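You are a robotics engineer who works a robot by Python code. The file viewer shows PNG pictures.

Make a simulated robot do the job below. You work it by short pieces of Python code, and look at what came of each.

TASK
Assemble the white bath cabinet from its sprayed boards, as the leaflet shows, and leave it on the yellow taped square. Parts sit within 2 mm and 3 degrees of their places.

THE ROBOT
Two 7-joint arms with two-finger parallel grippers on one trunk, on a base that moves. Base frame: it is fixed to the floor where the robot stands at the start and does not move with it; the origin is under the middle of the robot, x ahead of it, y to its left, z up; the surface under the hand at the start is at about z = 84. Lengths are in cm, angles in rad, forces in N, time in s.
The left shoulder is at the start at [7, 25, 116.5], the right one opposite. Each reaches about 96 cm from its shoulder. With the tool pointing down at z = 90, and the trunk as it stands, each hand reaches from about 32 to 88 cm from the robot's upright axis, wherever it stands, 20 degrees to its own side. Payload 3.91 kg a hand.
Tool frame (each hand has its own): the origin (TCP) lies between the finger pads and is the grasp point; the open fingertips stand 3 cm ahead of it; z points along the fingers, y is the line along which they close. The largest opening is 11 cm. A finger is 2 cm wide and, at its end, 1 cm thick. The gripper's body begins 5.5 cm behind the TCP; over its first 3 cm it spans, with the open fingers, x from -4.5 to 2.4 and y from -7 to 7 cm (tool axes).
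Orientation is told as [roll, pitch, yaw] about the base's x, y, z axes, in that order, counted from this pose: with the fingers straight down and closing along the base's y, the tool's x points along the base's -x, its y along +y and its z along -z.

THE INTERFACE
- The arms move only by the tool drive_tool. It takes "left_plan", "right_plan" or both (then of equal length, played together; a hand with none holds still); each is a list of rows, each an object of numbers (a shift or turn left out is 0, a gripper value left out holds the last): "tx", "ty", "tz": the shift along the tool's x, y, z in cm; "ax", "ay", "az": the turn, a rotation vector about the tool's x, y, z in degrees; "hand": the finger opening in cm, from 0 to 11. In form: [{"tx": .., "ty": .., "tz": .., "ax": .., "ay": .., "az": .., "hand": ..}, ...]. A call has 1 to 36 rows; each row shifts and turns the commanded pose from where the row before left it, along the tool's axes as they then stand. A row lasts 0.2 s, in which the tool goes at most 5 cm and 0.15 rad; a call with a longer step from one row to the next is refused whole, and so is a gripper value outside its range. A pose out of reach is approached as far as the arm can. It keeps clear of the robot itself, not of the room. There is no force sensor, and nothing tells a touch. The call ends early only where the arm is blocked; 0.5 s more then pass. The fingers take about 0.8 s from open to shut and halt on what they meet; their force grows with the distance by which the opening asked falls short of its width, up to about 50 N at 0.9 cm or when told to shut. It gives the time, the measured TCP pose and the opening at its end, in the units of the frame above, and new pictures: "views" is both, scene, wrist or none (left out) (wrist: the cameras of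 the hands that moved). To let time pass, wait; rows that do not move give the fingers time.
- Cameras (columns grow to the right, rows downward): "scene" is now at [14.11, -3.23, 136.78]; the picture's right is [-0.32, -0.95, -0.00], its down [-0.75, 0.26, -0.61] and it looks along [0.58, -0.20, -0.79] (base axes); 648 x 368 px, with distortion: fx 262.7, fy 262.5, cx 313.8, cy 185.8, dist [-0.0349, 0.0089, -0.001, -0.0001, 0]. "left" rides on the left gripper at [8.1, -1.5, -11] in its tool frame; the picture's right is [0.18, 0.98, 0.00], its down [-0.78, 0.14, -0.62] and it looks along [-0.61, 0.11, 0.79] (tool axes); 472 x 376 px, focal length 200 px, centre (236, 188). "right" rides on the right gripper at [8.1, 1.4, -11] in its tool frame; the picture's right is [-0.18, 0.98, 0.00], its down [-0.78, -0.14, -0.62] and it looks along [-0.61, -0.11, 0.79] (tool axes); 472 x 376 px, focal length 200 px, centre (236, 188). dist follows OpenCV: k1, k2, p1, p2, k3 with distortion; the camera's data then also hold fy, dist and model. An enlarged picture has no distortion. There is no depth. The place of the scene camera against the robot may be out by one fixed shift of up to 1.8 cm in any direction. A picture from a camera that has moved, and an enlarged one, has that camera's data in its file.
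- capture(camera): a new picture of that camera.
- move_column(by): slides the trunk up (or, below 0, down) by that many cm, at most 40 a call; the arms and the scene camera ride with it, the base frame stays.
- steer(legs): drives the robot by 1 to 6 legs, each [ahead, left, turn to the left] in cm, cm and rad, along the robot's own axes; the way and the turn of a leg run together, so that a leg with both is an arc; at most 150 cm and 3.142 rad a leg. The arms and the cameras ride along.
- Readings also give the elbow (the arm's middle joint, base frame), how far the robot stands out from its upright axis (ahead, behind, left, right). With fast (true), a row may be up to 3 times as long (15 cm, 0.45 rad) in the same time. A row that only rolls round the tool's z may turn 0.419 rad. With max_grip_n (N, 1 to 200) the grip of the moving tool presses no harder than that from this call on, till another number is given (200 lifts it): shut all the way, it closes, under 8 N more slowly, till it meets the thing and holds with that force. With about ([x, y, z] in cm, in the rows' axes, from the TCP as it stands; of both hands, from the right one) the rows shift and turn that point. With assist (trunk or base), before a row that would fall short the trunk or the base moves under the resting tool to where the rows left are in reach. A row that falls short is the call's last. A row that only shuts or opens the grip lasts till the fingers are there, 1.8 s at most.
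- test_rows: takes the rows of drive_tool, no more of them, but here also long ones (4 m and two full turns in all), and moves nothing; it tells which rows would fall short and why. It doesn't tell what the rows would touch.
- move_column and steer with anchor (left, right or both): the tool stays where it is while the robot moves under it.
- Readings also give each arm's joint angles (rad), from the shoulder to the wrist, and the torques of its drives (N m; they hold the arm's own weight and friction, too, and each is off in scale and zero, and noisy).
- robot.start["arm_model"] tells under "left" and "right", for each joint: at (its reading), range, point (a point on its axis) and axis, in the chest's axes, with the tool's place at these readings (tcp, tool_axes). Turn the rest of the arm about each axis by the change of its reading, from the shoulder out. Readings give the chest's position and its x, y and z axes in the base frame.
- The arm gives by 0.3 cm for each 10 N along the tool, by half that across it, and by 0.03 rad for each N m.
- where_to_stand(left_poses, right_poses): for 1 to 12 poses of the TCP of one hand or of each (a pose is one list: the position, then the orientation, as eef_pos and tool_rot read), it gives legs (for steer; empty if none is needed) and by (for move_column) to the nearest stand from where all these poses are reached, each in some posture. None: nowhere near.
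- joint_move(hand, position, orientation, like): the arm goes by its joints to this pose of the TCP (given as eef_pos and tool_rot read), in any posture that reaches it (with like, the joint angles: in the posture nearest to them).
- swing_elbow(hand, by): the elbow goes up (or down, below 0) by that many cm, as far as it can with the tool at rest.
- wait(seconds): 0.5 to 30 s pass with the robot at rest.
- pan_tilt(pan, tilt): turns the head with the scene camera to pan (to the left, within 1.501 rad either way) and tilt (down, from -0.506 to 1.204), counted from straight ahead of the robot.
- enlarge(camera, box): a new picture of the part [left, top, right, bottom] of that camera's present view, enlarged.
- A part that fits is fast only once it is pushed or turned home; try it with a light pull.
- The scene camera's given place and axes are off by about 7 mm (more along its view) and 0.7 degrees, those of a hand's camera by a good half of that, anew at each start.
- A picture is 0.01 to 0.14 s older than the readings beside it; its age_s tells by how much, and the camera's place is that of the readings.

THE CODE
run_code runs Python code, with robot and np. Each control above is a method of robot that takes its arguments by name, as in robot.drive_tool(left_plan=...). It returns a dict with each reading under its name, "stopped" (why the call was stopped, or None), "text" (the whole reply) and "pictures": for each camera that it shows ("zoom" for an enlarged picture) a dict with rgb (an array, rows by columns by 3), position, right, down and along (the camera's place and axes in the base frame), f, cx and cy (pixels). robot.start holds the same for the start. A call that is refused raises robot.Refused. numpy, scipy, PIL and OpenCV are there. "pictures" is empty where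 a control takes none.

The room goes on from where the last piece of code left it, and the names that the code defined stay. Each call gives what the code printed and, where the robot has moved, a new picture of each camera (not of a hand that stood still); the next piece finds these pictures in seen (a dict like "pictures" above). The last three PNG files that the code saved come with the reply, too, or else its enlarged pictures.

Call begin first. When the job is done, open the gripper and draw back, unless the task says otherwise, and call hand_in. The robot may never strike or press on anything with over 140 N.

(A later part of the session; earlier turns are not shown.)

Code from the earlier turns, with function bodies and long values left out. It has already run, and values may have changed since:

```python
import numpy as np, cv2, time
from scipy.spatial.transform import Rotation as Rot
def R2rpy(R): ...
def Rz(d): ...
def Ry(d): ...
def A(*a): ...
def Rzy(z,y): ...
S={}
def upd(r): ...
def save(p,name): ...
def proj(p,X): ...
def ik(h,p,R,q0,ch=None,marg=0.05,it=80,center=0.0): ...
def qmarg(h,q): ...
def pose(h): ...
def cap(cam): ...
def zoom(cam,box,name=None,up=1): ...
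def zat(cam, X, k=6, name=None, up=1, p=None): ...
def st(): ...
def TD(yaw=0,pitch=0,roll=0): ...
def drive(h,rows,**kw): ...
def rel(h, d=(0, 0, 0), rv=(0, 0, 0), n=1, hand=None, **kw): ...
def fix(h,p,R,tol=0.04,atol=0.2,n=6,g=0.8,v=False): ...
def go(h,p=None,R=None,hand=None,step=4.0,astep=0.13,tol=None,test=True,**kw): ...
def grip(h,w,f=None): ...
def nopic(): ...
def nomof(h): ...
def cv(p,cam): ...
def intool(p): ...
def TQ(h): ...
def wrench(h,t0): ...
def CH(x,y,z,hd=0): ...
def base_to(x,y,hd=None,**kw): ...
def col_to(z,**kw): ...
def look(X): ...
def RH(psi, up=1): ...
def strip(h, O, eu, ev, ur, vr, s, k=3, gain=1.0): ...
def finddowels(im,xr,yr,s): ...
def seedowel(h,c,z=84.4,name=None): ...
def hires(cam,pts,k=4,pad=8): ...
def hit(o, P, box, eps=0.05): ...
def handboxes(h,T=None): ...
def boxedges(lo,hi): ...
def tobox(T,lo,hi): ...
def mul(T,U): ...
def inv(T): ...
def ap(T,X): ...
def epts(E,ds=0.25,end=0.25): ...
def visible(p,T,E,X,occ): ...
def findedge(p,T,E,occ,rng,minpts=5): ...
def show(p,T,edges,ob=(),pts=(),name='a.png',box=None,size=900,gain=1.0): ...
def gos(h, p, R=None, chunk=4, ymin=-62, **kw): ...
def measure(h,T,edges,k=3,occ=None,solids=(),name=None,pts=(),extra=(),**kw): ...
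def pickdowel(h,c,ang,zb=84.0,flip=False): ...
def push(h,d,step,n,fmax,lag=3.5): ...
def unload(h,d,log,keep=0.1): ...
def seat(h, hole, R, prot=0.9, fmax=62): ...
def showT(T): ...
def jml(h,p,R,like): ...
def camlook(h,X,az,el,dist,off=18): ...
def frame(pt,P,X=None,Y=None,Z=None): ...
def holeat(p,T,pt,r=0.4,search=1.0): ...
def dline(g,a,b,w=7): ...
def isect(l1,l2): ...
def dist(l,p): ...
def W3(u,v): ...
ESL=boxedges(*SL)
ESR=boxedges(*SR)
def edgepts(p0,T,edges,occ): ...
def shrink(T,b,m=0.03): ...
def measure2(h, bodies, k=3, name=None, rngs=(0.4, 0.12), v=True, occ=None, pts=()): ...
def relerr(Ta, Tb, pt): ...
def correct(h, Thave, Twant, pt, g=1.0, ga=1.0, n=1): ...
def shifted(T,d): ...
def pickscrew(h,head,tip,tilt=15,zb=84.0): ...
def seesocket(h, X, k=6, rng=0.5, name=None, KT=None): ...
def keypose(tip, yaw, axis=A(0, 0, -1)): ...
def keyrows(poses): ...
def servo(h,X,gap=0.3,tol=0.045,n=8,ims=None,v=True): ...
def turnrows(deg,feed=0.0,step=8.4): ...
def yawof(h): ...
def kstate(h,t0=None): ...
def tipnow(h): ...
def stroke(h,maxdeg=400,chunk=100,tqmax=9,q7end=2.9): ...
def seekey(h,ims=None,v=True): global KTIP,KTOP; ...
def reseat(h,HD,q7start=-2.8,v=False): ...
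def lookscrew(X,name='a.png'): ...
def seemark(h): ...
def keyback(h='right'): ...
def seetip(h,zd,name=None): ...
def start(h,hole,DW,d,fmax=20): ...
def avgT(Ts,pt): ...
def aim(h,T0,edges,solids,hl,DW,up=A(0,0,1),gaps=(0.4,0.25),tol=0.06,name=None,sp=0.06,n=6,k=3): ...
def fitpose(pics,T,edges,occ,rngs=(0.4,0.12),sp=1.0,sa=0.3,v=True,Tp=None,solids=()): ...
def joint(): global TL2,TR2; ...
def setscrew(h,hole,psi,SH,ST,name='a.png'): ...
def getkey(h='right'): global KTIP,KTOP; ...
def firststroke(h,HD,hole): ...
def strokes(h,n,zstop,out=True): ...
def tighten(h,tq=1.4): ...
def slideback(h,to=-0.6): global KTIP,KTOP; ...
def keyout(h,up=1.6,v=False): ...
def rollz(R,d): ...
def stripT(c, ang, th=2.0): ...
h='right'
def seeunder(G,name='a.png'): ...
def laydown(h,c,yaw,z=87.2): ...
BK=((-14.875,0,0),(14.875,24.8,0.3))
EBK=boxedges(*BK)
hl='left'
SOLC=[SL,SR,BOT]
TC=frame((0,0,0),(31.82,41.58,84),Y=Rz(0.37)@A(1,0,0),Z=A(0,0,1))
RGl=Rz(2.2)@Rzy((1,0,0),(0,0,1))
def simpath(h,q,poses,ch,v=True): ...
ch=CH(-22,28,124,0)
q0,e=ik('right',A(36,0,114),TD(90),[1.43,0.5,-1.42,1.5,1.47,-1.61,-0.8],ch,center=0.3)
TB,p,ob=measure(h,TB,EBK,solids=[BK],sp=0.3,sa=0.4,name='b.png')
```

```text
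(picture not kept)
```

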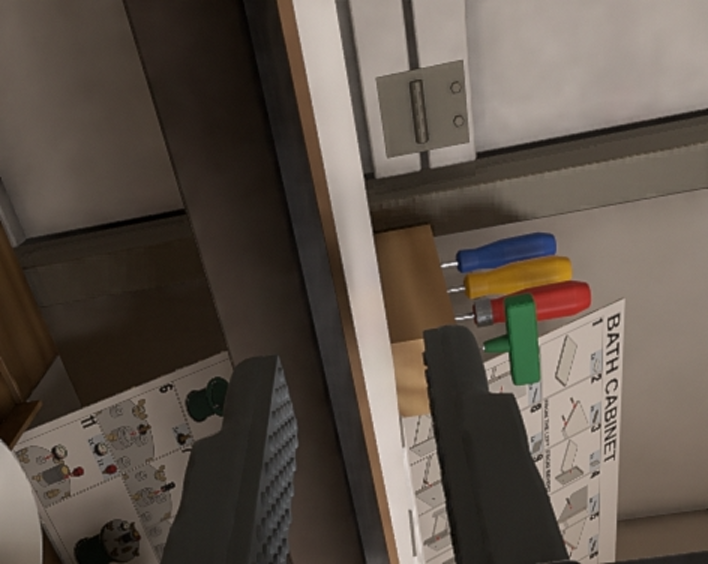

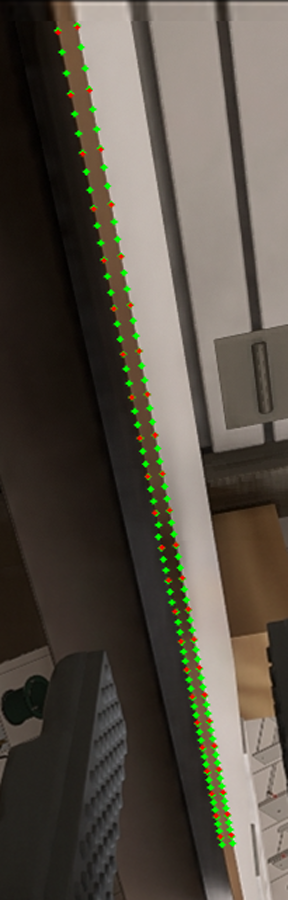

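```python
nopic()
TB=frame((0,0,0),(26.85,1.55,85.6),Y=Rz(2.2)@A(1,0,0),Z=A(0,0,1))
go(h,A(28.5,1.62,85.78),RGl,step=1.5); fix(h,A(29.9,1.67,85.76),RGl,tol=0.06,atol=0.25); t0=TQ(h)
drive(h,[dict(hand=1.2),dict()]); drive(h,[dict(hand=0),dict(),dict()],max_grip_n=200); print(S['right_opening'],wrench(h,t0).round(1))
GB=mul(inv(cap(h)['tool']),TB); showT(GB)
z1=zat('scene',A(38,2,86),3.5)
rel(h,(0,0,1.5),n=4); print(S['right_opening'],wrench(h,t0).round(1))
col_to(122); z2=zat('scene',A(38,2,90),3.5); save(np.vstack([z1['rgb'],z2['rgb']]),'a.png'); st()
```

```text
0.27 [ 0.  -0.4 -0.5]
o [ 0.   -0.08 -2.9 ] X [-1.     0.003 -0.003] Y [-0.003 -0.     1.   ] Z [0.003 1.    0.   ]
0.27 [-0.8 -0.4  2.7]
left [ 36.75  72.25 122.17] rpy [ 0.1  0.2 -0.3] open 10.98 q [ 1.86  0.99 -1.48  1.47  1.7  -1.92  0.51] elb [  5.  88. 128.]
right [30.    1.78 92.9 ] rpy [ 89.8   0.  -87.8] open 0.27 q [-0.23  0.16  0.02  2.14  0.08 -0.33  1.66] elb [-25.  -1.  83.]
base [-24.8  30.2  -0.1] chestz 121.8 t 1920.7
at 1921 s; pictures: scene, right, left, n.png, a.png
```

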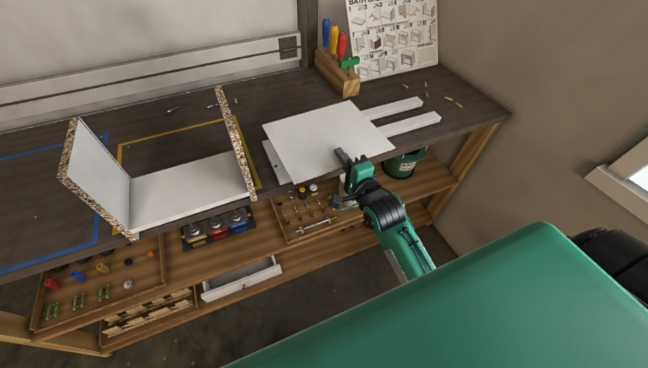

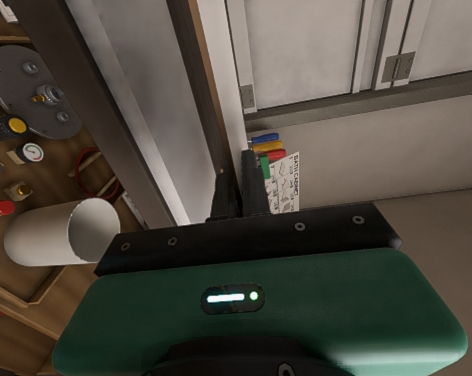

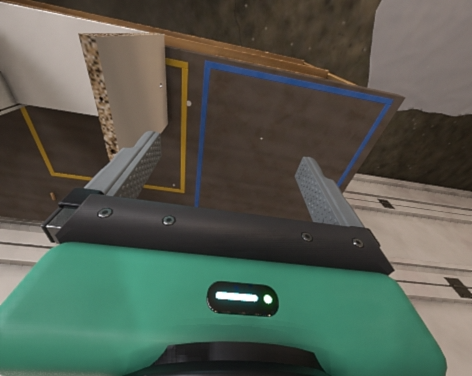

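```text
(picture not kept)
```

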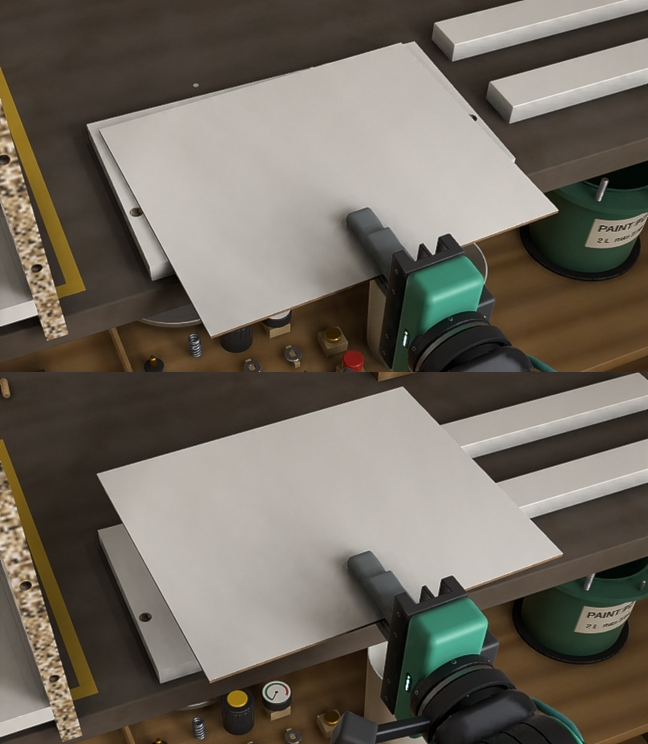

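```python
nopic()
col_to(145); print(S['right_opening'])
gos(h,A(36,-1,115),Rz(2.2)@Ry(45)@Rzy((1,0,0),(0,0,1)),astep=0.07,step=2); st()
gos(h,A(38,-2,115),TD(-88),astep=0.07,step=2); st()
```

```text
0.27
left [ 36.85  72.29 145.57] rpy [ 0.1  0.2 -0.3] open 10.98 q [ 1.86  0.99 -1.48  1.47  1.7  -1.92  0.51] elb [  5.  88. 152.]
right [ 35.78  -0.99 115.06] rpy [ 45.3  -0.2 -87.6] open 0.27 q [ 0.2   0.31 -0.02  2.05  0.27 -1.43  1.7 ] elb [ -8.  -7. 108.]
base [-24.8  30.2  -0.1] chestz 145.0 t 1928.7
left [ 36.87  72.28 145.56] rpy [ 0.1  0.2 -0.3] open 10.98 q [ 1.86  0.99 -1.48  1.47  1.7  -1.92  0.51] elb [  5.  88. 152.]
right [ 38.08  -2.02 115.01] rpy [ -0.2   0.3 -88.5] open 0.27 q [ 0.7   0.53 -0.42  1.59  0.76 -2.02  1.96] elb [  6. -14. 119.]
base [-24.8  30.2  -0.1] chestz 145.0 t 1932.2
at 1932 s; pictures: scene, right, left, n.png
```

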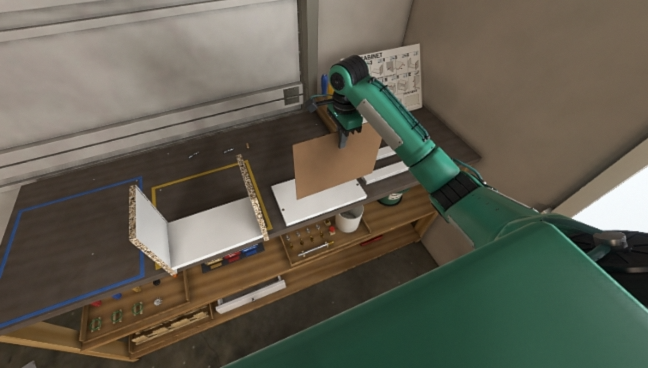

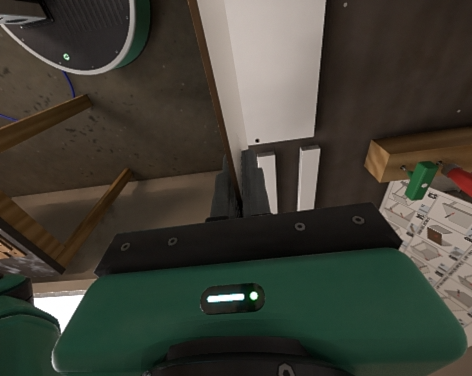

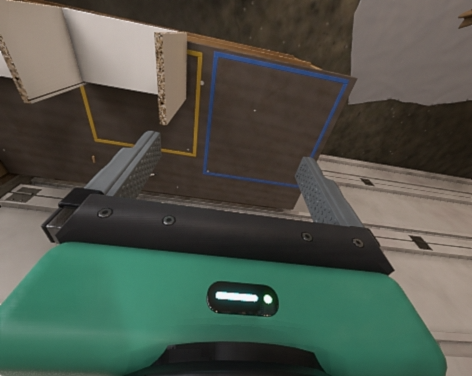

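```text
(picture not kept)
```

```python
nopic()
upd(robot.swing_elbow(hand='right',by=18)); st()
gos(h,A(38,-2,115),TD(0),astep=0.1); gos(h,A(38,-2,115),TD(90),astep=0.1)
gos(h,A(38,5,135),TD(90),step=2.5); st()
base_to(-13,48,0); look(A(48,42,108)); st()
```

```text
left [ 36.81  72.25 145.45] rpy [ 0.1  0.2 -0.3] open 10.98 q [ 1.86  0.99 -1.48  1.48  1.7  -1.92  0.51] elb [  5.  88. 152.]
right [ 38.05  -2.06 115.03] rpy [ -0.1   0.3 -88.5] open 0.27 q [ 1.29  0.88 -1.45  1.59  1.4  -1.48  2.24] elb [  8. -24. 138.]
base [-24.8  30.2  -0.1] chestz 145.14 t 1934.2
left [ 36.79  72.3  145.44] rpy [ 0.1  0.2 -0.3] open 10.98 q [ 1.87  0.99 -1.48  1.47  1.7  -1.93  0.51] elb [  5.  88. 152.]
right [ 37.89   4.9  135.12] rpy [ 0.1  0.2 89.8] open 0.27 q [ 1.67  0.77 -1.45  1.62  1.65 -1.75 -0.71] elb [ 12. -21. 148.]
base [-24.8  30.2  -0.1] chestz 144.39 t 1948.7
left [ 48.68  90.48 145.48] rpy [ 0.   0.2 -0.1] open 10.98 q [ 1.87  0.99 -1.48  1.47  1.7  -1.93  0.51] elb [ 17. 106. 152.]
right [ 50.18  23.23 135.1 ] rpy [ 0.2  0.3 90. ] open 0.27 q [ 1.67  0.77 -1.46  1.62  1.65 -1.75 -0.71] elb [ 24.  -3. 147.]
base [-12.6  48.5  -0.1] chestz 144.42 t 1952.2
at 1952 s; pictures: scene, right, left, n.png
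```

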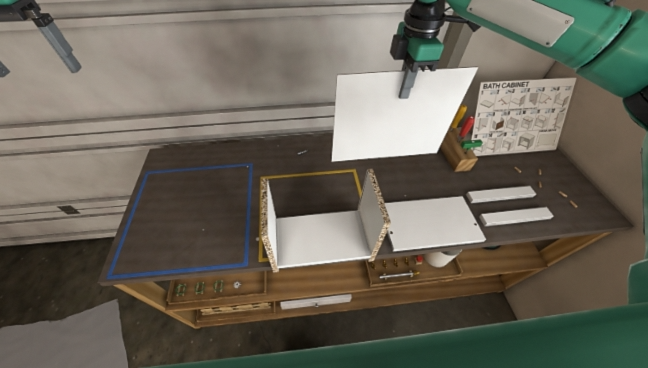

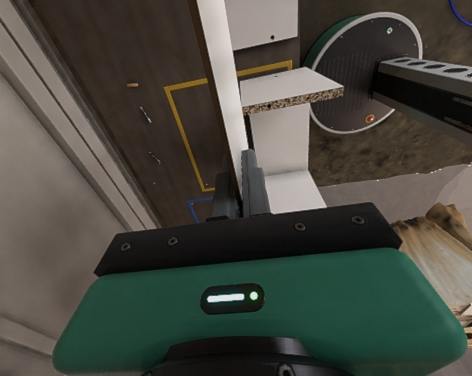

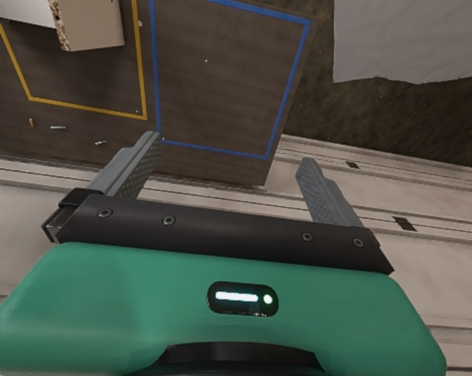

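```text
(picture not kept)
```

```python
nopic()
BKC=((-14.875,17.105,0),(14.875,17.405,24.8)); EBKC=boxedges(*BKC)
U=frame((0,17.105,24.8),(0,0,0.3),Y=A(0,0,-1),Z=A(0,-1,0))
GBC=mul(GB,U); GBC=(GBC[0]+A(0,-0.07,0),GBC[1])
def toolfor(T,G): return mul(T,inv(G))
Pw=toolfor(shifted(TC,(0,0,26.6)),GBC); print(Pw[0])
gos(h,Pw[0]+A(0,0,2),Pw[1],step=2.5); go(h,*Pw,step=1,tol=0.08)
P,R=camlook(hl,A(49,41.7,109),0,28,27); print(P)
gos(hl,A(34,70,135),TD(0,-30)); gos(hl,P,R); st()
ECs=[e for e in ESL+ESR if e[4] in('-X+Z','+X+Z','-Y+Z','+Y+Z','-X-Y','+X-Y')]
Tp=mul(cap(h)['tool'],GBC)
(T1,T2),p=measure2(hl,[(TC,ECs,SOLC,0.2,0.3),(Tp,EBKC,[BKC],0.3,0.5)],name='a.png',rngs=(0.4,0.12)); showT(T1); showT(T2)
for x in(-14.875,14.875): print(relerr(T1,T2,(x,17.25,0)))
```

```text
[ 49.07573815  41.68446744 132.49676983]
[ 38.56984773  42.84705277 119.01689126]
left [ 38.76  42.96 118.95] rpy [ -0.2 -44.    0. ] open 10.98 q [ 1.43  0.18 -1.79  2.01  0.6  -1.65  1.89] elb [ 34.  79. 139.]
right [ 49.09  41.62 132.5 ] rpy [-0.1  0.  90.2] open 0.27 q [ 1.62  0.42 -1.47  1.57  1.61 -1.69 -0.42] elb [ 31.   9. 147.]
base [-12.6  48.5  -0.1] chestz 145.01 t 1966.0
fit shift [0.02 0.02 0.02] turn [0.09 0.14 0.14] +Y+Z:6/0.007 -X+Z:57/0.004 +X+Z:62/0.003 +Y+Z:6/0.005 -X+Z:33/0.009 +X+Z:39/0.004
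fit shift [-0.16  0.   -0.15] turn [-0.12  0.15  0.11] -Y-Z:119/0.002 -X-Y:13/0.002 +X-Y:32/0.002
o [31.79 41.61 84.04] X [ 0.009 -1.    -0.002] Y [ 1.     0.009 -0.002] Z [ 0.002 -0.002  1.   ]
o [ 31.72  41.54 110.56] X [ 0.003 -1.     0.002] Y [ 1.     0.003 -0.001] Z [0.001 0.002 1.   ]
(array([ 0.128, -0.045, 26.494]), array([ 0.08, -0.18, -0.36]))
(array([ 0.127, -0.23 , 26.586]), array([ 0.08, -0.18, -0.36]))
at 1966 s; pictures: scene, right, left, n.png, a.png
```

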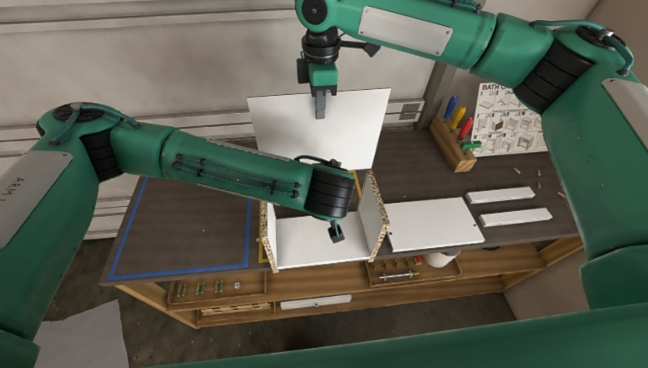

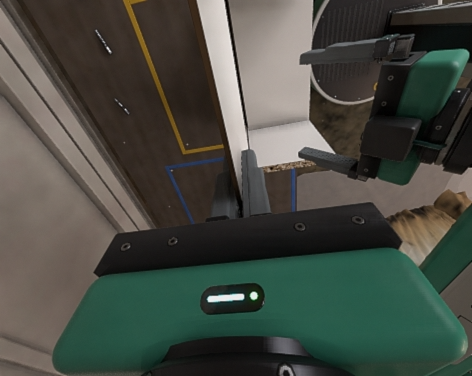

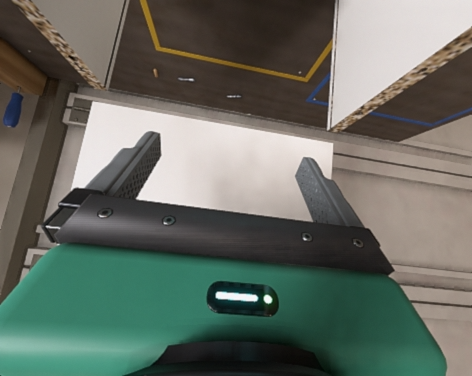

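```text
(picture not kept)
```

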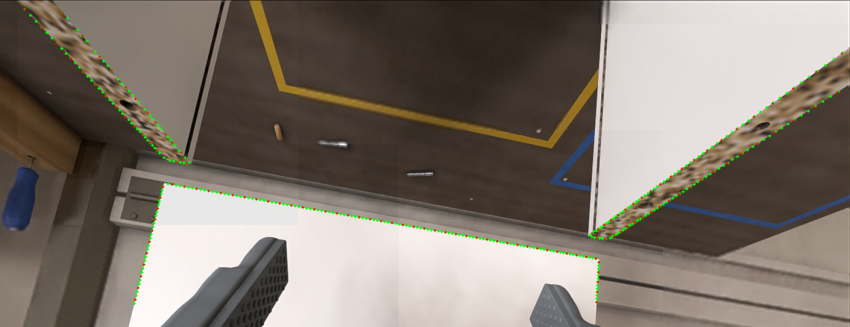

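```python
nopic()
pt=(0,17.25,0)
correct(h,T2,shifted(T1,(0,0,24.85)),pt,n=3)
Tp=mul(cap(h)['tool'],mul(inv(mul(Tp,inv(GBC))),T2))
pics=[]; ims=[]
def corners(p0=None,k=8):
    out=[]
    for x in(14.6,-14.6):
        X=ap(T1,(x,17.25,24.5)); u=proj(cap(hl),X)
        if np.isfinite(u).all() and 15<u[0]<457 and 15<u[1]<360:
            z=zat(hl,X,k); c=proj(z,X).round().astype(int); im=np.pad(z['rgb'],((150,150),(150,150),(0,0)))[c[1]:c[1]+300,c[0]:c[0]+300][::-1,::-1]; out.append(im)
    return out
(Ta,Tb),p=measure2(hl,[(T1,ECs,SOLC,0.1,0.2),(Tp,EBKC,[BKC],0.15,0.3)],rngs=(0.25,0.1)); pics.append(p); ims+=corners()[::-1]
for x in(-14.875,14.875): print(relerr(Ta,Tb,(x,17.25,0)))
save(np.hstack(ims),'a.png')
```

```text
fit shift [ 0.   -0.01 -0.  ] turn [-0.01  0.01 -0.  ] -X+Z:56/0.003 +X+Z:60/0.003 -X+Z:30/0.008 +X+Z:39/0.006
fit shift [0.06 0.06 0.03] turn [0.13 0.03 0.03] -Y-Z:119/0.001 -X-Y:20/0.003 +X-Y:39/0.002
(array([-0.051,  0.087, 24.76 ]), array([ 0.09, -0.14, -0.26]))
(array([-0.052, -0.049, 24.831]), array([ 0.09, -0.14, -0.26]))
at 1968 s; pictures: scene, right, n.png, a.png
```

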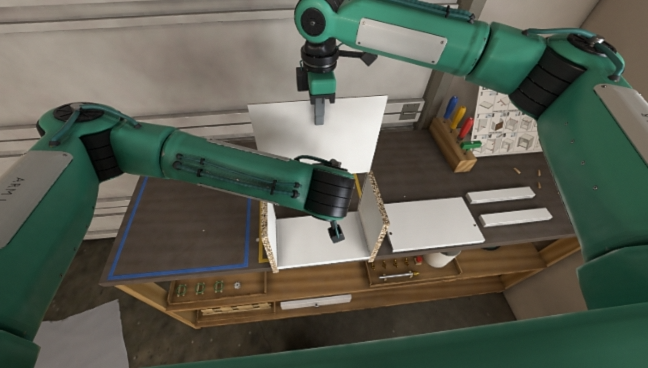

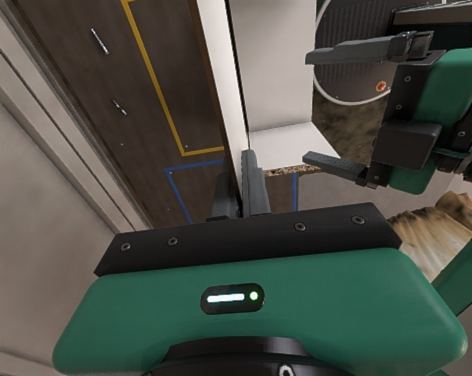

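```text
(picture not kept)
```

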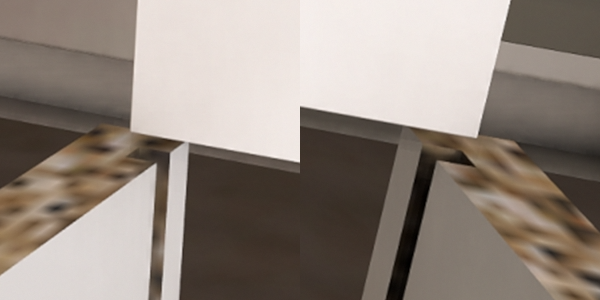

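```python
nopic()
P,R=camlook(hl,A(49,50,108.4),-75,28,35); print(P)
gos(hl,A(33,55,124),TD(-20,-44)); gos(hl,A(37,68,125),TD(-60,-44)); gos(hl,P,R); st()
(Tc,Td),p=measure2(hl,[(Ta,ECs,SOLC,0.15,0.2),(Tb,EBKC,[BKC],0.15,0.3)],rngs=(0.3,0.1),name='b.png',k=4); pics.append(p); ims=corners()[::-1]
for x in(-14.875,14.875): print(relerr(Tc,Td,(x,17.25,0)))
save(np.hstack(ims),'a.png')
```

```text
[ 45.58025662  67.19452762 122.17266376]
left [ 45.61  67.08 122.22] rpy [  0.2 -44.1 -75. ] open 10.98 q [ 1.69  1.   -1.96  1.89  2.04 -0.62 -0.74] elb [ 17. 106. 147.]
right [ 49.12  42.   130.8 ] rpy [ 0.1 -0.1 90.7] open 0.27 q [ 1.61  0.41 -1.49  1.56  1.6  -1.66 -0.43] elb [ 32.   9. 146.]
base [-12.6  48.5  -0.1] chestz 144.78 t 1973.6
fit shift [ 0.03 -0.03 -0.1 ] turn [ 0.01 -0.28 -0.09] -Y+Z:6/0.001 +Y+Z:6/0.005 -X+Z:64/0.006 +X+Z:62/0.006 -X-Y:10/0.003 -X+Z:29/0.029 +X+Z:29/0.015 -X-Y:80/0.003
fit shift [ 0.2  -1.38 -0.58] turn [-0.15  0.13  0.25] -Y-Z:109/0.002 -X-Y:16/0.227 -X+Y:56/0.029 +X-Y:41/0.011
(array([ 1.291,  0.174, 24.196]), array([-0.32, -0.29,  0.08]))
(array([ 1.291,  0.214, 24.347]), array([-0.32, -0.29,  0.08]))
at 1974 s; pictures: scene, left, n.png, b.png, a.png
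```

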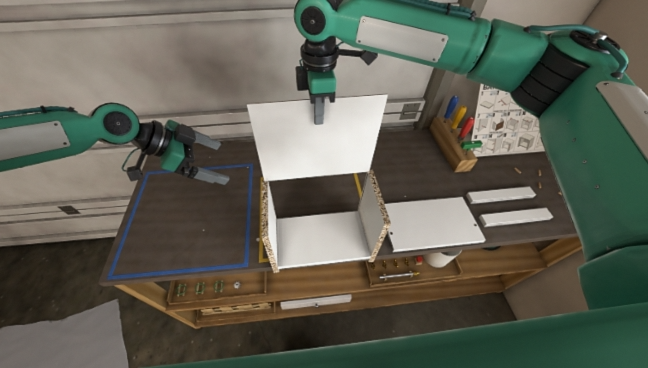

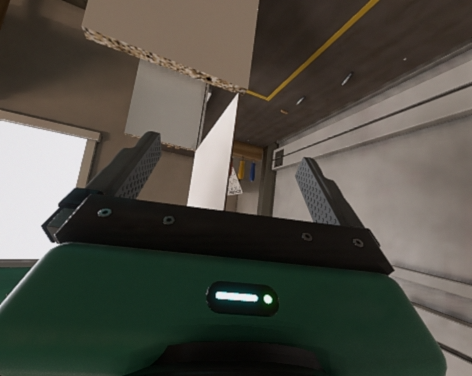

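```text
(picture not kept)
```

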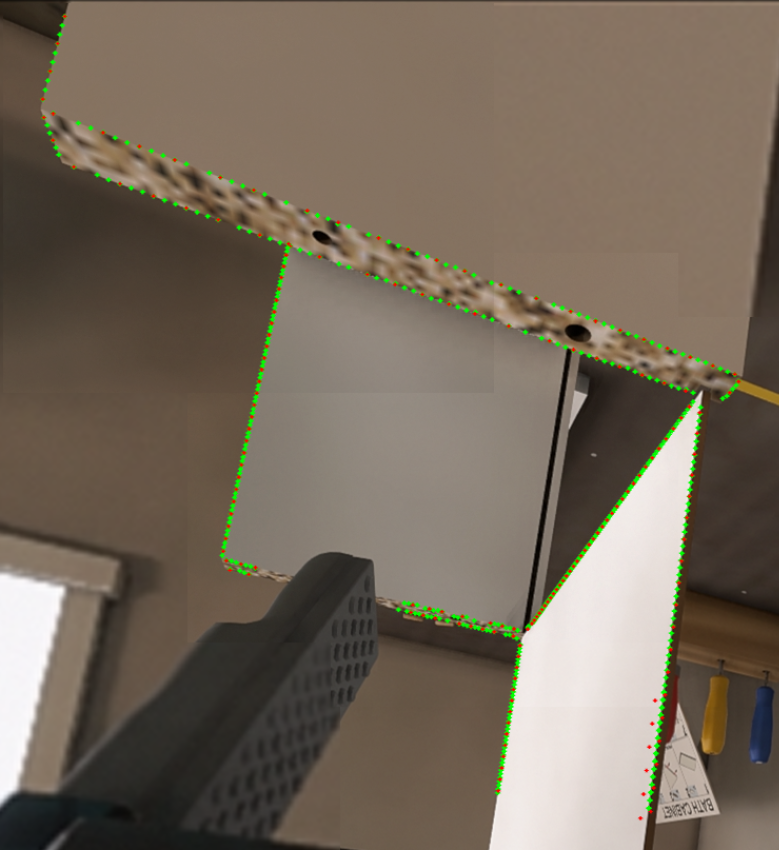

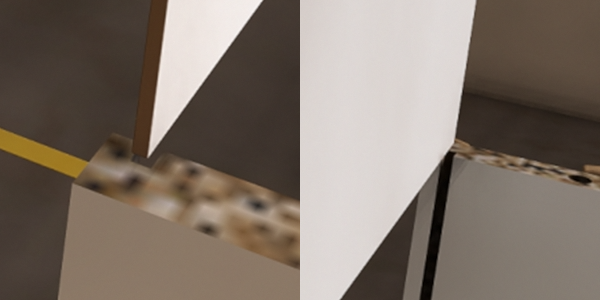

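```python
nopic()
EBKf=[e for e in EBKC if '-Y' in e[4]]
occ=handboxes('right')
T3,ob=fitpose([p],Tb,EBKf,handboxes('left')+occ+[shrink(Tc,s,-0.15) for s in SOLC],rngs=(0.15,0.08),sp=0.1,sa=0.3,solids=[BKC])
for x in(-14.875,14.875): print(relerr(Tc,T3,(x,17.25,0)))
log=push(h,(0,0,-1),0.15,10,7,lag=0.35); print(pose(h)[0])
ims=corners()[::-1]; save(np.hstack(ims),'a.png')
```

```text
fit shift [-0.01  0.07 -0.2 ] turn [-0.1  -0.16  0.24] -Y-Z:118/0.002 -X-Y:54/0.004 +X-Y:41/0.003
(array([-1.6500e-01, -7.0000e-03,  2.4585e+01]), array([-0.03, -0.25,  0.07]))
(array([-0.165,  0.029, 24.713]), array([-0.03, -0.25,  0.07]))
push 0.09/0 0.22/1 0.38/1 0.41/1 0.45/4 0.65/5 0.77/7
[ 49.13671997  41.64584914 130.03      ]
at 1977 s; pictures: scene, right, n.png, a.png
```

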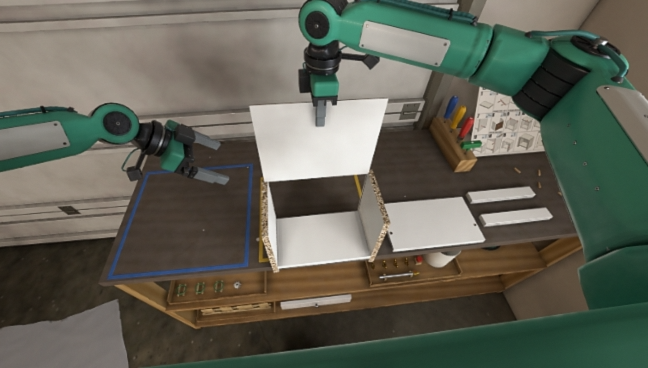

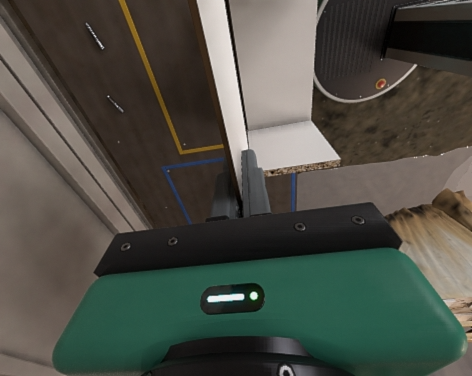

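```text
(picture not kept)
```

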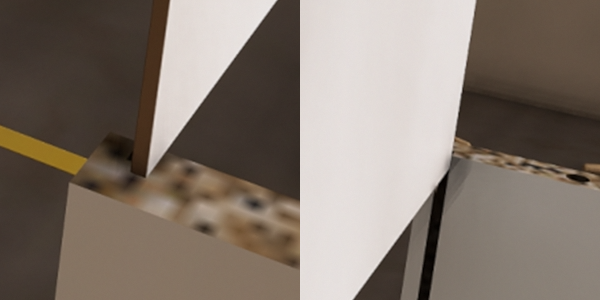

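```python
nopic()
rel(h,(0,0,0.85),n=3); rel(h,(0,-0.18,0)); print(pose(h)[0]); ims=corners()[::-1]
log=push(h,(0,0,-1),0.15,12,7,lag=0.35); print(pose(h)[0])
ims2=corners()[::-1]; save(np.vstack([np.hstack(ims),np.hstack(ims2)]),'a.png')
```

```text
[ 49.16821229  41.46610423 130.54      ]
push 0.08/-1 0.26/0 0.29/4 0.12/6
[ 48.95192965  41.5383664  130.42      ]
at 1980 s; pictures: scene, n.png, a.png
```

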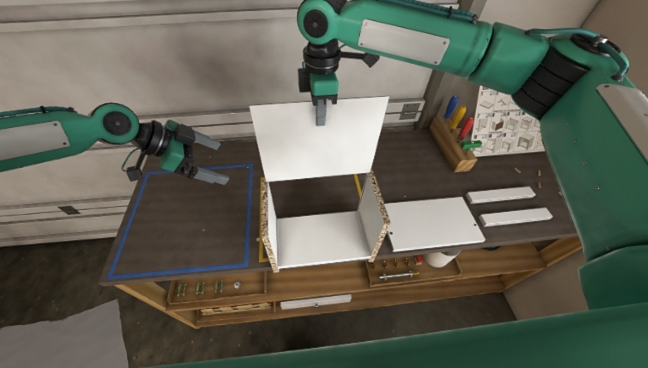

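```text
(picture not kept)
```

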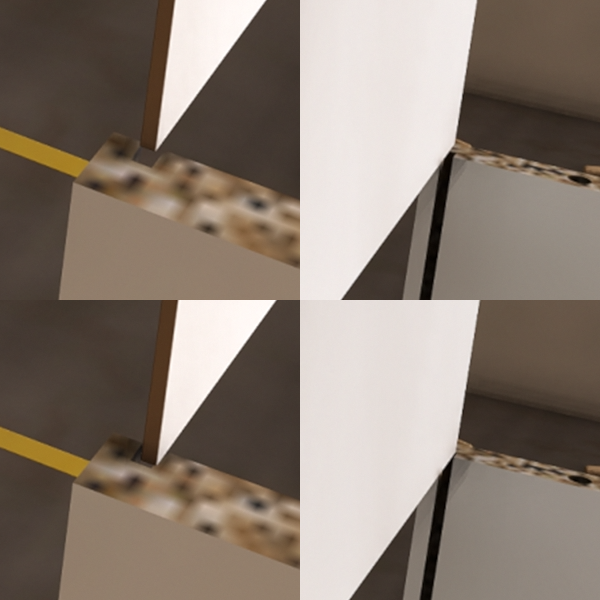

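```python
nopic()
def rotabout(h,c,rv,d=(0,0,0),n=2):
    p,R=pose(h); D=Rot.from_rotvec(np.radians(A(rv))).as_matrix(); return rel(h,A(d)+D@(p-c)-(p-c),rv,n=n)
def cview(name='a.png',prev=None):
    im=np.hstack(corners(k=10)[::-1])
    if prev is not None: save(np.vstack([prev,im]),name)
    else: save(im,name)
    return im
rel(h,(0,0,1.1),n=3)
cb=ap(T1,(0,17.25,25)); rotabout(h,cb,(1.5,0,0),(0.04,0.3,0)); print(pose(h)[0]); i1=cview()
log=push(h,(0,0,-1),0.15,6,5,lag=0.3); print(pose(h)[0]); cview(prev=i1)
```

```text
[ 48.94609971  41.13343923 131.02      ]
push 0.24/1 0.25/1 0.56/0 0.51/0 0.66/1 0.74/1
[ 49.18469438  41.23866558 130.28      ]
at 1986 s; pictures: scene, right, n.png, a.png
```

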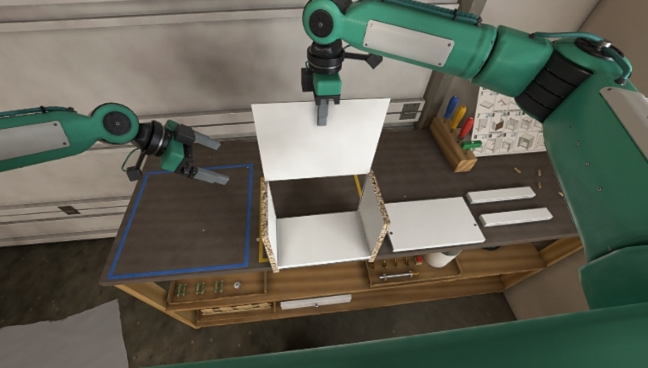

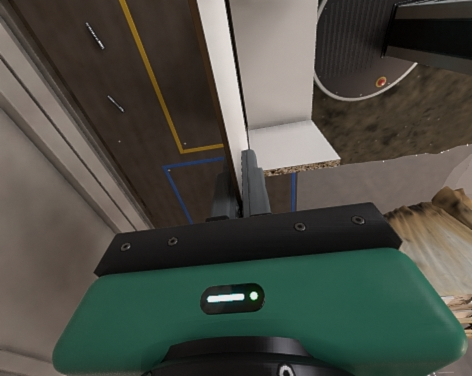

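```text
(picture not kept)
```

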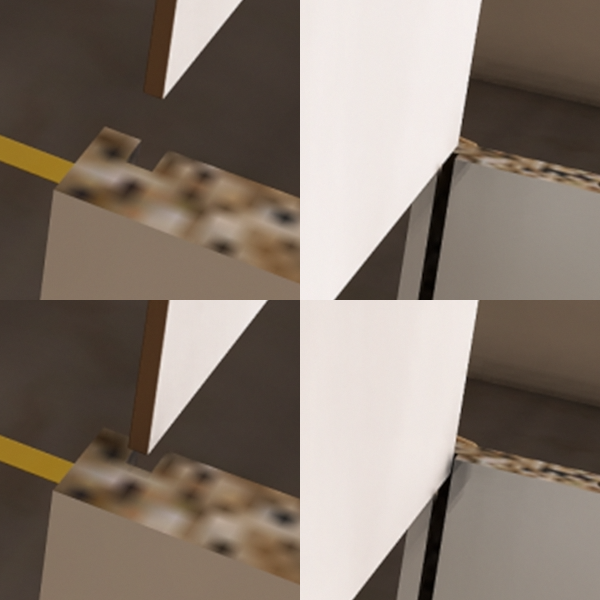

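```python
nopic()
t0=TQ(h)
rel(h,(0,-0.55,0),n=3); print(pose(h)[0],wrench(h,t0).round(1)); i1=cview()
cr=ap(T1,(14.875,17.25,24.2)); rotabout(h,cr,(-0.5,0,0)); print(pose(h)[0],wrench(h,t0).round(1)); i2=cview(prev=i1)
```

```text
[ 49.25538747  40.79707472 130.24      ] [ 0.2 -2.9 -0.4]
[ 49.18682481  41.11219241 130.21      ] [ 1.4 -3.5 -0.4]
at 1988 s; pictures: scene, n.png, a.png
```

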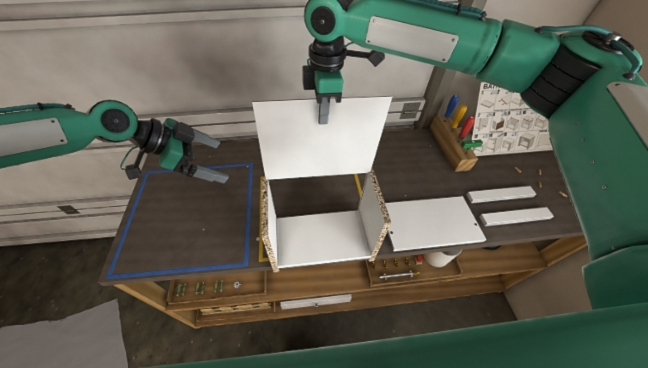

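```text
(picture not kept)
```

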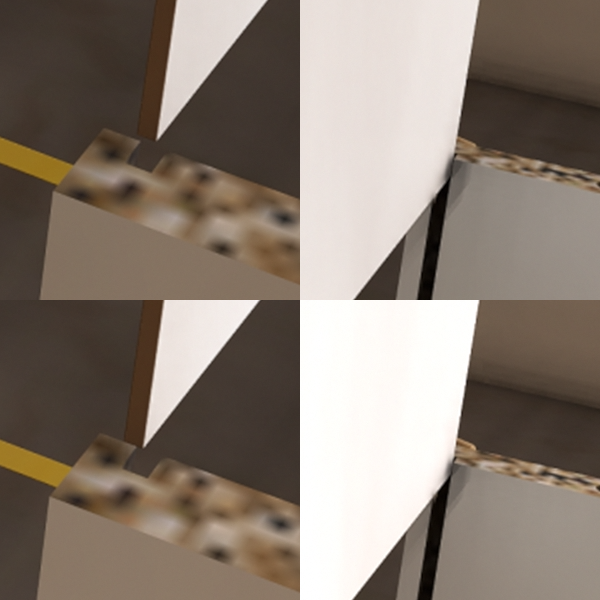

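```python
nopic()
rotabout(h,cr,(-0.35,0,0.2),(0,0,-0.05)); print(pose(h)[0],wrench(h,t0).round(1)); i1=cview()
rotabout(h,cr,(-0.3,0,0),(0,0,-0.1)); print(pose(h)[0],wrench(h,t0).round(1)); i2=cview(prev=i1)
```

```text
[ 49.07257288  41.13556966 129.93      ] [-0.8 -3.2 -0.4]
[ 49.00548208  41.17555496 129.76      ] [-0.9 -3.9 -0.2]
at 1989 s; pictures: scene, right, n.png, a.png
```

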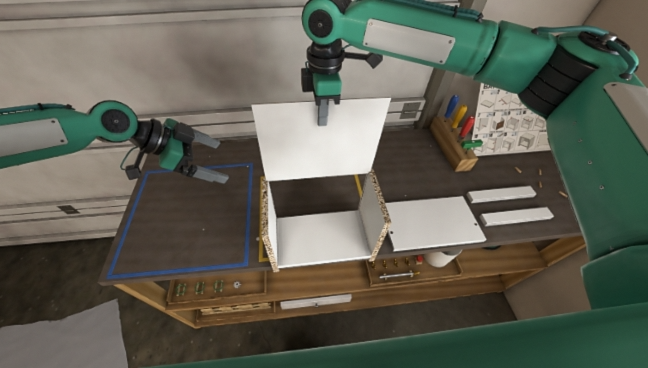

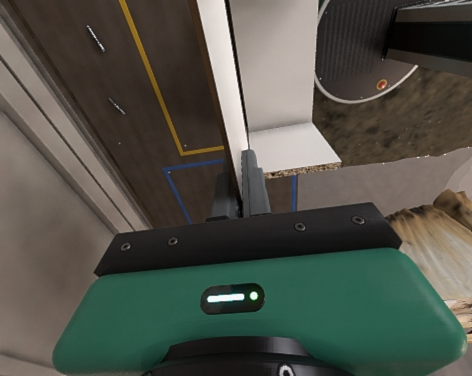

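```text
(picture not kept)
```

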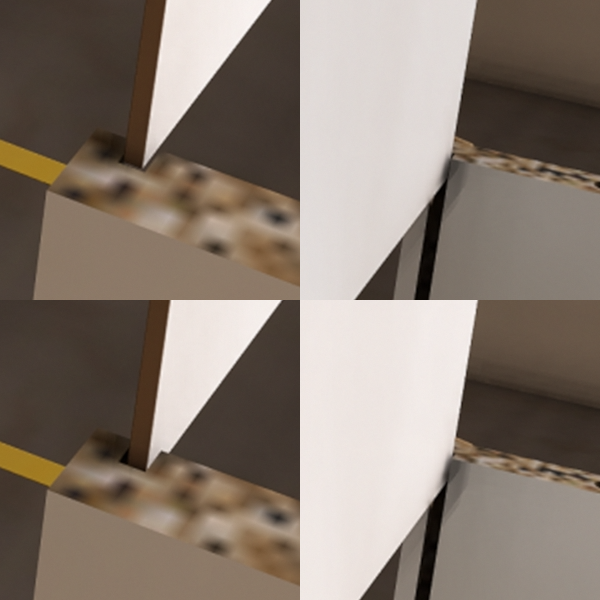

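```python
nopic()
log=push(h,(0,0,-1),0.3,4,8,lag=0.4)
rotabout(h,ap(T1,(0,17.25,23.5)),(-0.3,0,0),(0,0.25,0)); print(pose(h)[0],np.degrees(R2rpy(pose(h)[1])).round(2),wrench(h,t0).round(1))
z0=pose(h)[0][2]
for i in range(8):
    rel(h,(0,0,-1.0)); F=wrench(h,t0); print(pose(h)[0].round(2),np.degrees(R2rpy(pose(h)[1])).round(2),F.round(1))
    if F[2]<-9 or (z0-pose(h)[0][2])<(i+1)-0.5: break
cview()
```

```text
push 0.18/-0 0.50/0 0.90/-0 1.13/-0
[ 49.24034849  41.50210935 128.66      ] [ 6.00e-02 -2.90e-01  9.05e+01] [-0.1 -0.7  1.1]
[ 49.15  41.61 127.5 ] [ 0.   -0.4  90.62] [-1.3 -0.2  1.6]
[ 49.22  41.48 126.56] [ 6.00e-02 -4.60e-01  9.05e+01] [-1.2 -0.4  1.6]
[ 49.1   41.49 125.61] [ 0.   -0.46 90.5 ] [-1.2 -0.2  0.7]
[ 49.24  41.57 124.46] [ 6.00e-02 -4.60e-01  9.05e+01] [ 0.4  0.2 -0.2]
[ 49.2   41.61 123.49] [-6.000e-02 -2.300e-01  9.073e+01] [ 0.7 -0.7  1.7]
[ 49.17  41.47 122.65] [ 6.000e-02 -4.000e-01  9.068e+01] [ 0.3 -0.8  0.1]
[ 49.22  41.5  121.59] [ 0.   -0.46 90.79] [-0.8 -1.6  0.9]
[ 49.25  41.51 120.36] [-6.000e-02 -3.400e-01  9.073e+01] [-0.5 -0.3  0.5]
at 1997 s; pictures: scene, right, n.png, a.png
```

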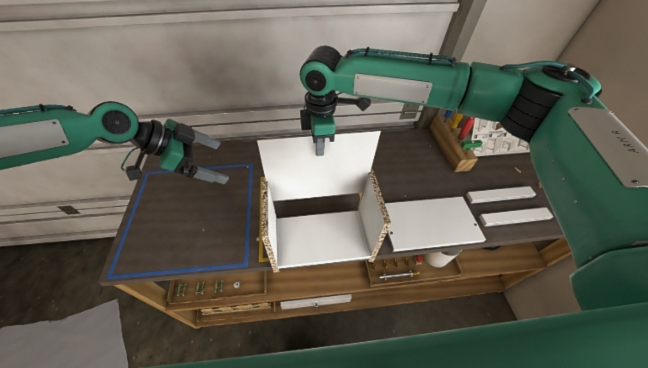

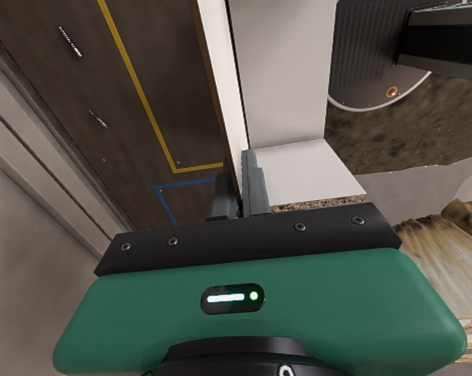

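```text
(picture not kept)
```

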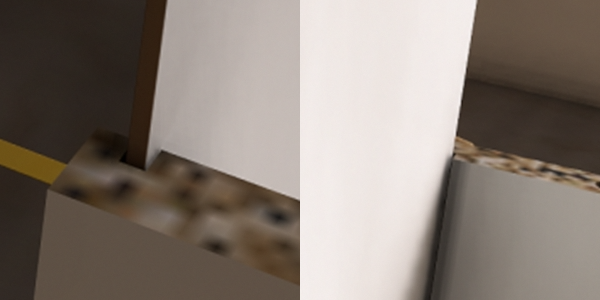

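```python
nopic()
z0=pose(h)[0][2]
for i in range(13):
    t1=TQ(h); rel(h,(0,0,-1.0)); F=wrench(h,t1); lag=(i+1)-(z0-pose(h)[0][2]); print(pose(h)[0].round(2),F.round(1),round(lag,2))
    if F[2]<-7 or lag>0.45: break
else:
    log=push(h,(0,0,-1),0.2,14,12,lag=0.6)
print(pose(h)[0]); cview()
```

```text
[ 49.15  41.52 119.66] [-0.8 -1.4  0.1] 0.3
[ 49.11  41.56 118.55] [-1.3 -1.3 -0.8] 0.19
[ 49.11  41.53 117.59] [0.9 0.1 0.6] 0.23
[ 49.23  41.46 116.71] [ 0.4 -0.1 -0.5] 0.35
[ 49.14  41.53 115.7 ] [-1.7 -1.1  1. ] 0.34
[ 49.21  41.45 114.69] [-1.1 -0.2 -0. ] 0.33
[ 49.14  41.46 113.76] [-0.2  0.8 -0.4] 0.4
[ 49.03  41.5  112.57] [ 0.9 -0.1 -0.1] 0.21
[ 49.06  41.39 111.67] [-0.1 -0.7  0.3] 0.31
[ 48.95  41.35 110.62] [ 1.1  2.  -0.6] 0.26
[ 49.14  41.36 109.65] [-0.7 -0.8  1.4] 0.29
[ 49.33  41.43 108.5 ] [ 2.   2.4 -0.6] 0.14
[ 49.24  41.35 107.56] [0.6 1.  0.2] 0.2
push 0.22/-0 0.47/1 0.63/-0 0.87/1 0.99/0 1.14/0 1.47/-0 1.65/-0 1.60/5 1.60/9 1.60/12
[ 49.30465029  41.43993798 105.96      ]
at 2012 s; pictures: scene, right, n.png, a.png
```

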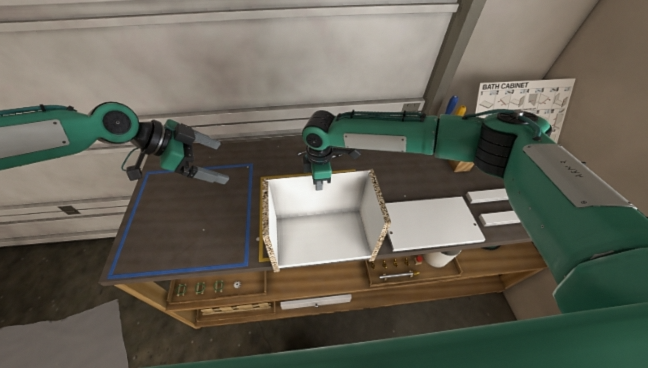

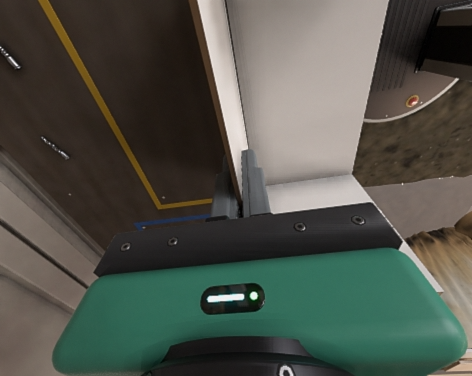

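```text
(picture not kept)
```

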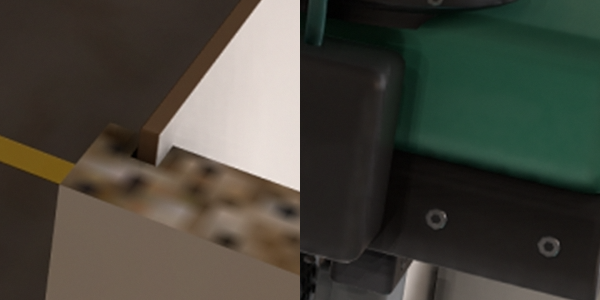

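```python
nopic()
log2=push(h,(0,0,-1),0.2,4,13,lag=1.0); print(pose(h)[0])
tot=(log[-1][0]-log[-1][1])+(log2[-1][0]-log2[-1][1]); rel(h,(0,0,tot-0.05),n=3); print(pose(h)[0])
log3=push(h,(0,0,1),0.15,5,6,lag=0.4); print(pose(h)[0]); i1=cview()
```

```text
push 0.00/6 0.00/10 0.00/15
[ 49.34570081  41.4437922  105.96      ]
[ 49.3423792   41.45322443 105.96      ]
push 0.11/2 0.26/4 0.39/3 0.53/2 0.79/3
[ 49.2431375   41.52429541 106.75      ]
at 2017 s; pictures: scene, right, n.png, a.png
```

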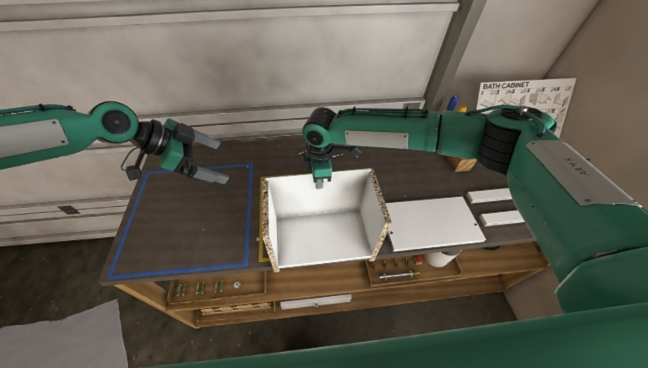

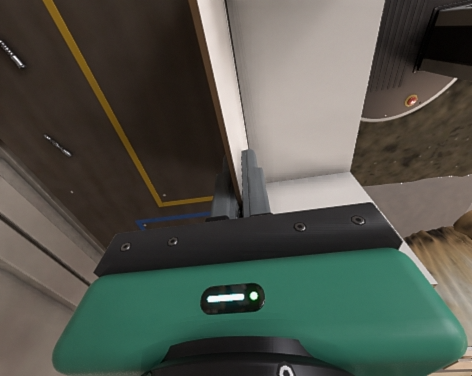

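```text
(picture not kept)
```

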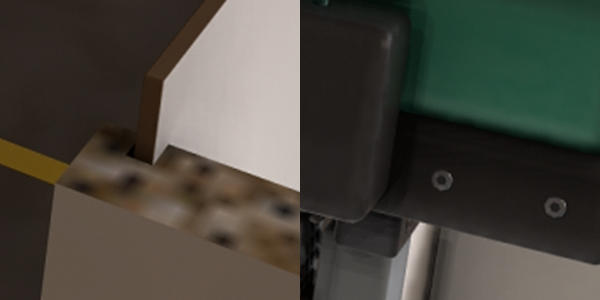

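```python
nopic()
log=push(h,(0,0,-1),0.2,10,8,lag=0.6); unload(h,(0,0,-1),log,0.05); print(pose(h)[0])
grip(h,3); rel(h,(0,0,10),n=5); rel(h,(0,0,6),n=2); i1=cview()
open('/workdir/runs/start0/lib.py','a').write('''
def rotabout(h,c,rv,d=(0,0,0),n=2):
    p,R=pose(h); D=Rot.from_rotvec(np.radians(A(rv))).as_matrix(); return rel(h,A(d)+D@(p-c)-(p-c),rv,n=n)
def toolfor(T,G): return mul(T,inv(G))
''')
st()
```

```text
push 0.18/1 0.38/1 0.75/1 0.82/3 0.82/8
[ 49.23025769  41.35012851 105.93      ]
left [ 45.59  67.18 122.31] rpy [  0.2 -44.1 -74.7] open 10.98 q [ 1.72  1.   -1.98  1.9   2.07 -0.62 -0.74] elb [ 17. 106. 147.]
right [ 49.08  41.44 121.84] rpy [ 0.  -0.1 90.8] open 2.96 q [ 1.52  0.43 -1.58  1.57  1.52 -1.53 -0.44] elb [ 32.   8. 143.]
base [-12.6  48.5  -0.1] chestz 144.06 t 2023.4
at 2023 s; pictures: scene, right, n.png, a.png
```

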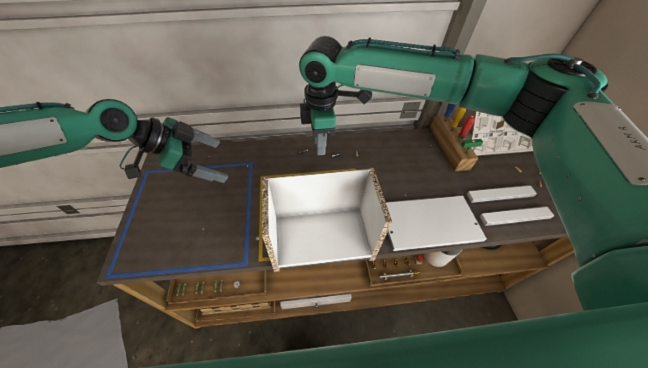

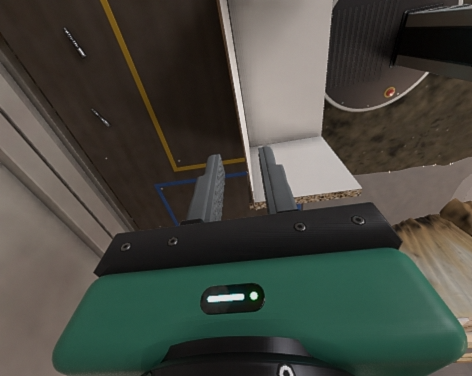

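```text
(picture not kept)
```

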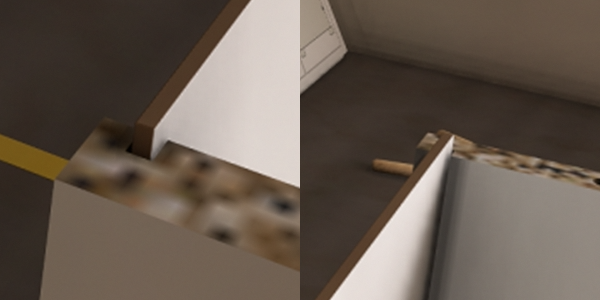

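```python
nopic()
gos(h,A(42,18,130),TD(10),hand=2.4)
gos(hl,A(50,72,136),TD(0),hand=2.4)
base_to(-1,11,-12); st()
col_to(133); look(A(60,-20,84)); st()
```

```text
left [ 65.21  20.87 135.96] rpy [  0.1  -0.1 -11.9] open 2.43 q [ 2.14  0.66 -2.15  1.62  2.   -1.35  0.78] elb [ 43.  50. 162.]
right [ 46.49 -30.54 129.77] rpy [ 0.2 -0.4 -1.5] open 2.36 q [ 1.58  1.02 -1.48  1.92  1.6  -1.65  0.72] elb [ 16. -53. 146.]
base [ -0.9  10.7 -11.7] chestz 145.44 t 2036.9
left [ 65.29  21.2  123.46] rpy [  0.1  -0.1 -11.9] open 2.43 q [ 2.14  0.66 -2.15  1.62  2.   -1.35  0.78] elb [ 43.  51. 150.]
right [ 46.62 -30.55 117.31] rpy [ 0.2 -0.4 -1.5] open 2.36 q [ 1.58  1.02 -1.49  1.92  1.6  -1.64  0.72] elb [ 16. -52. 134.]
base [ -0.9  10.7 -11.7] chestz 133.04 t 2040.0
at 2040 s; pictures: scene, right, left, n.png
```

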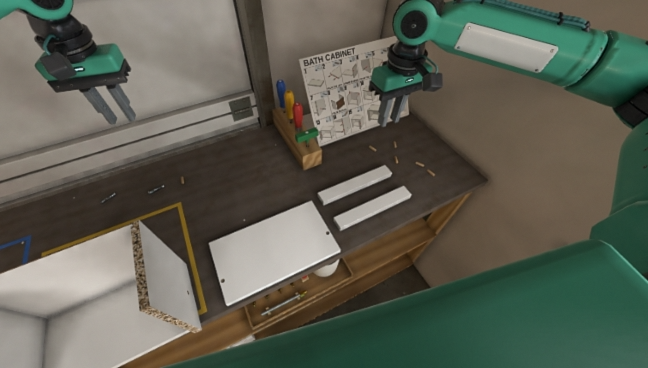

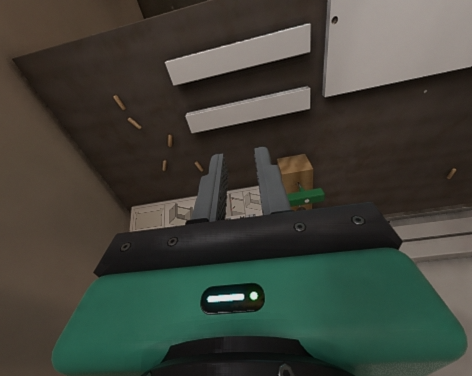

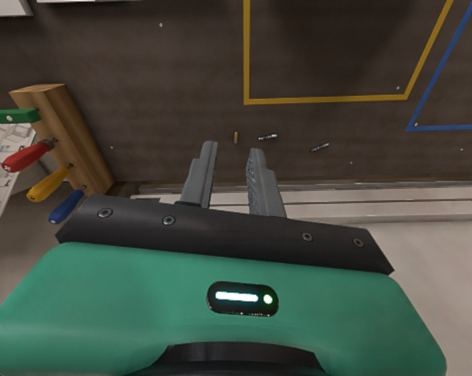

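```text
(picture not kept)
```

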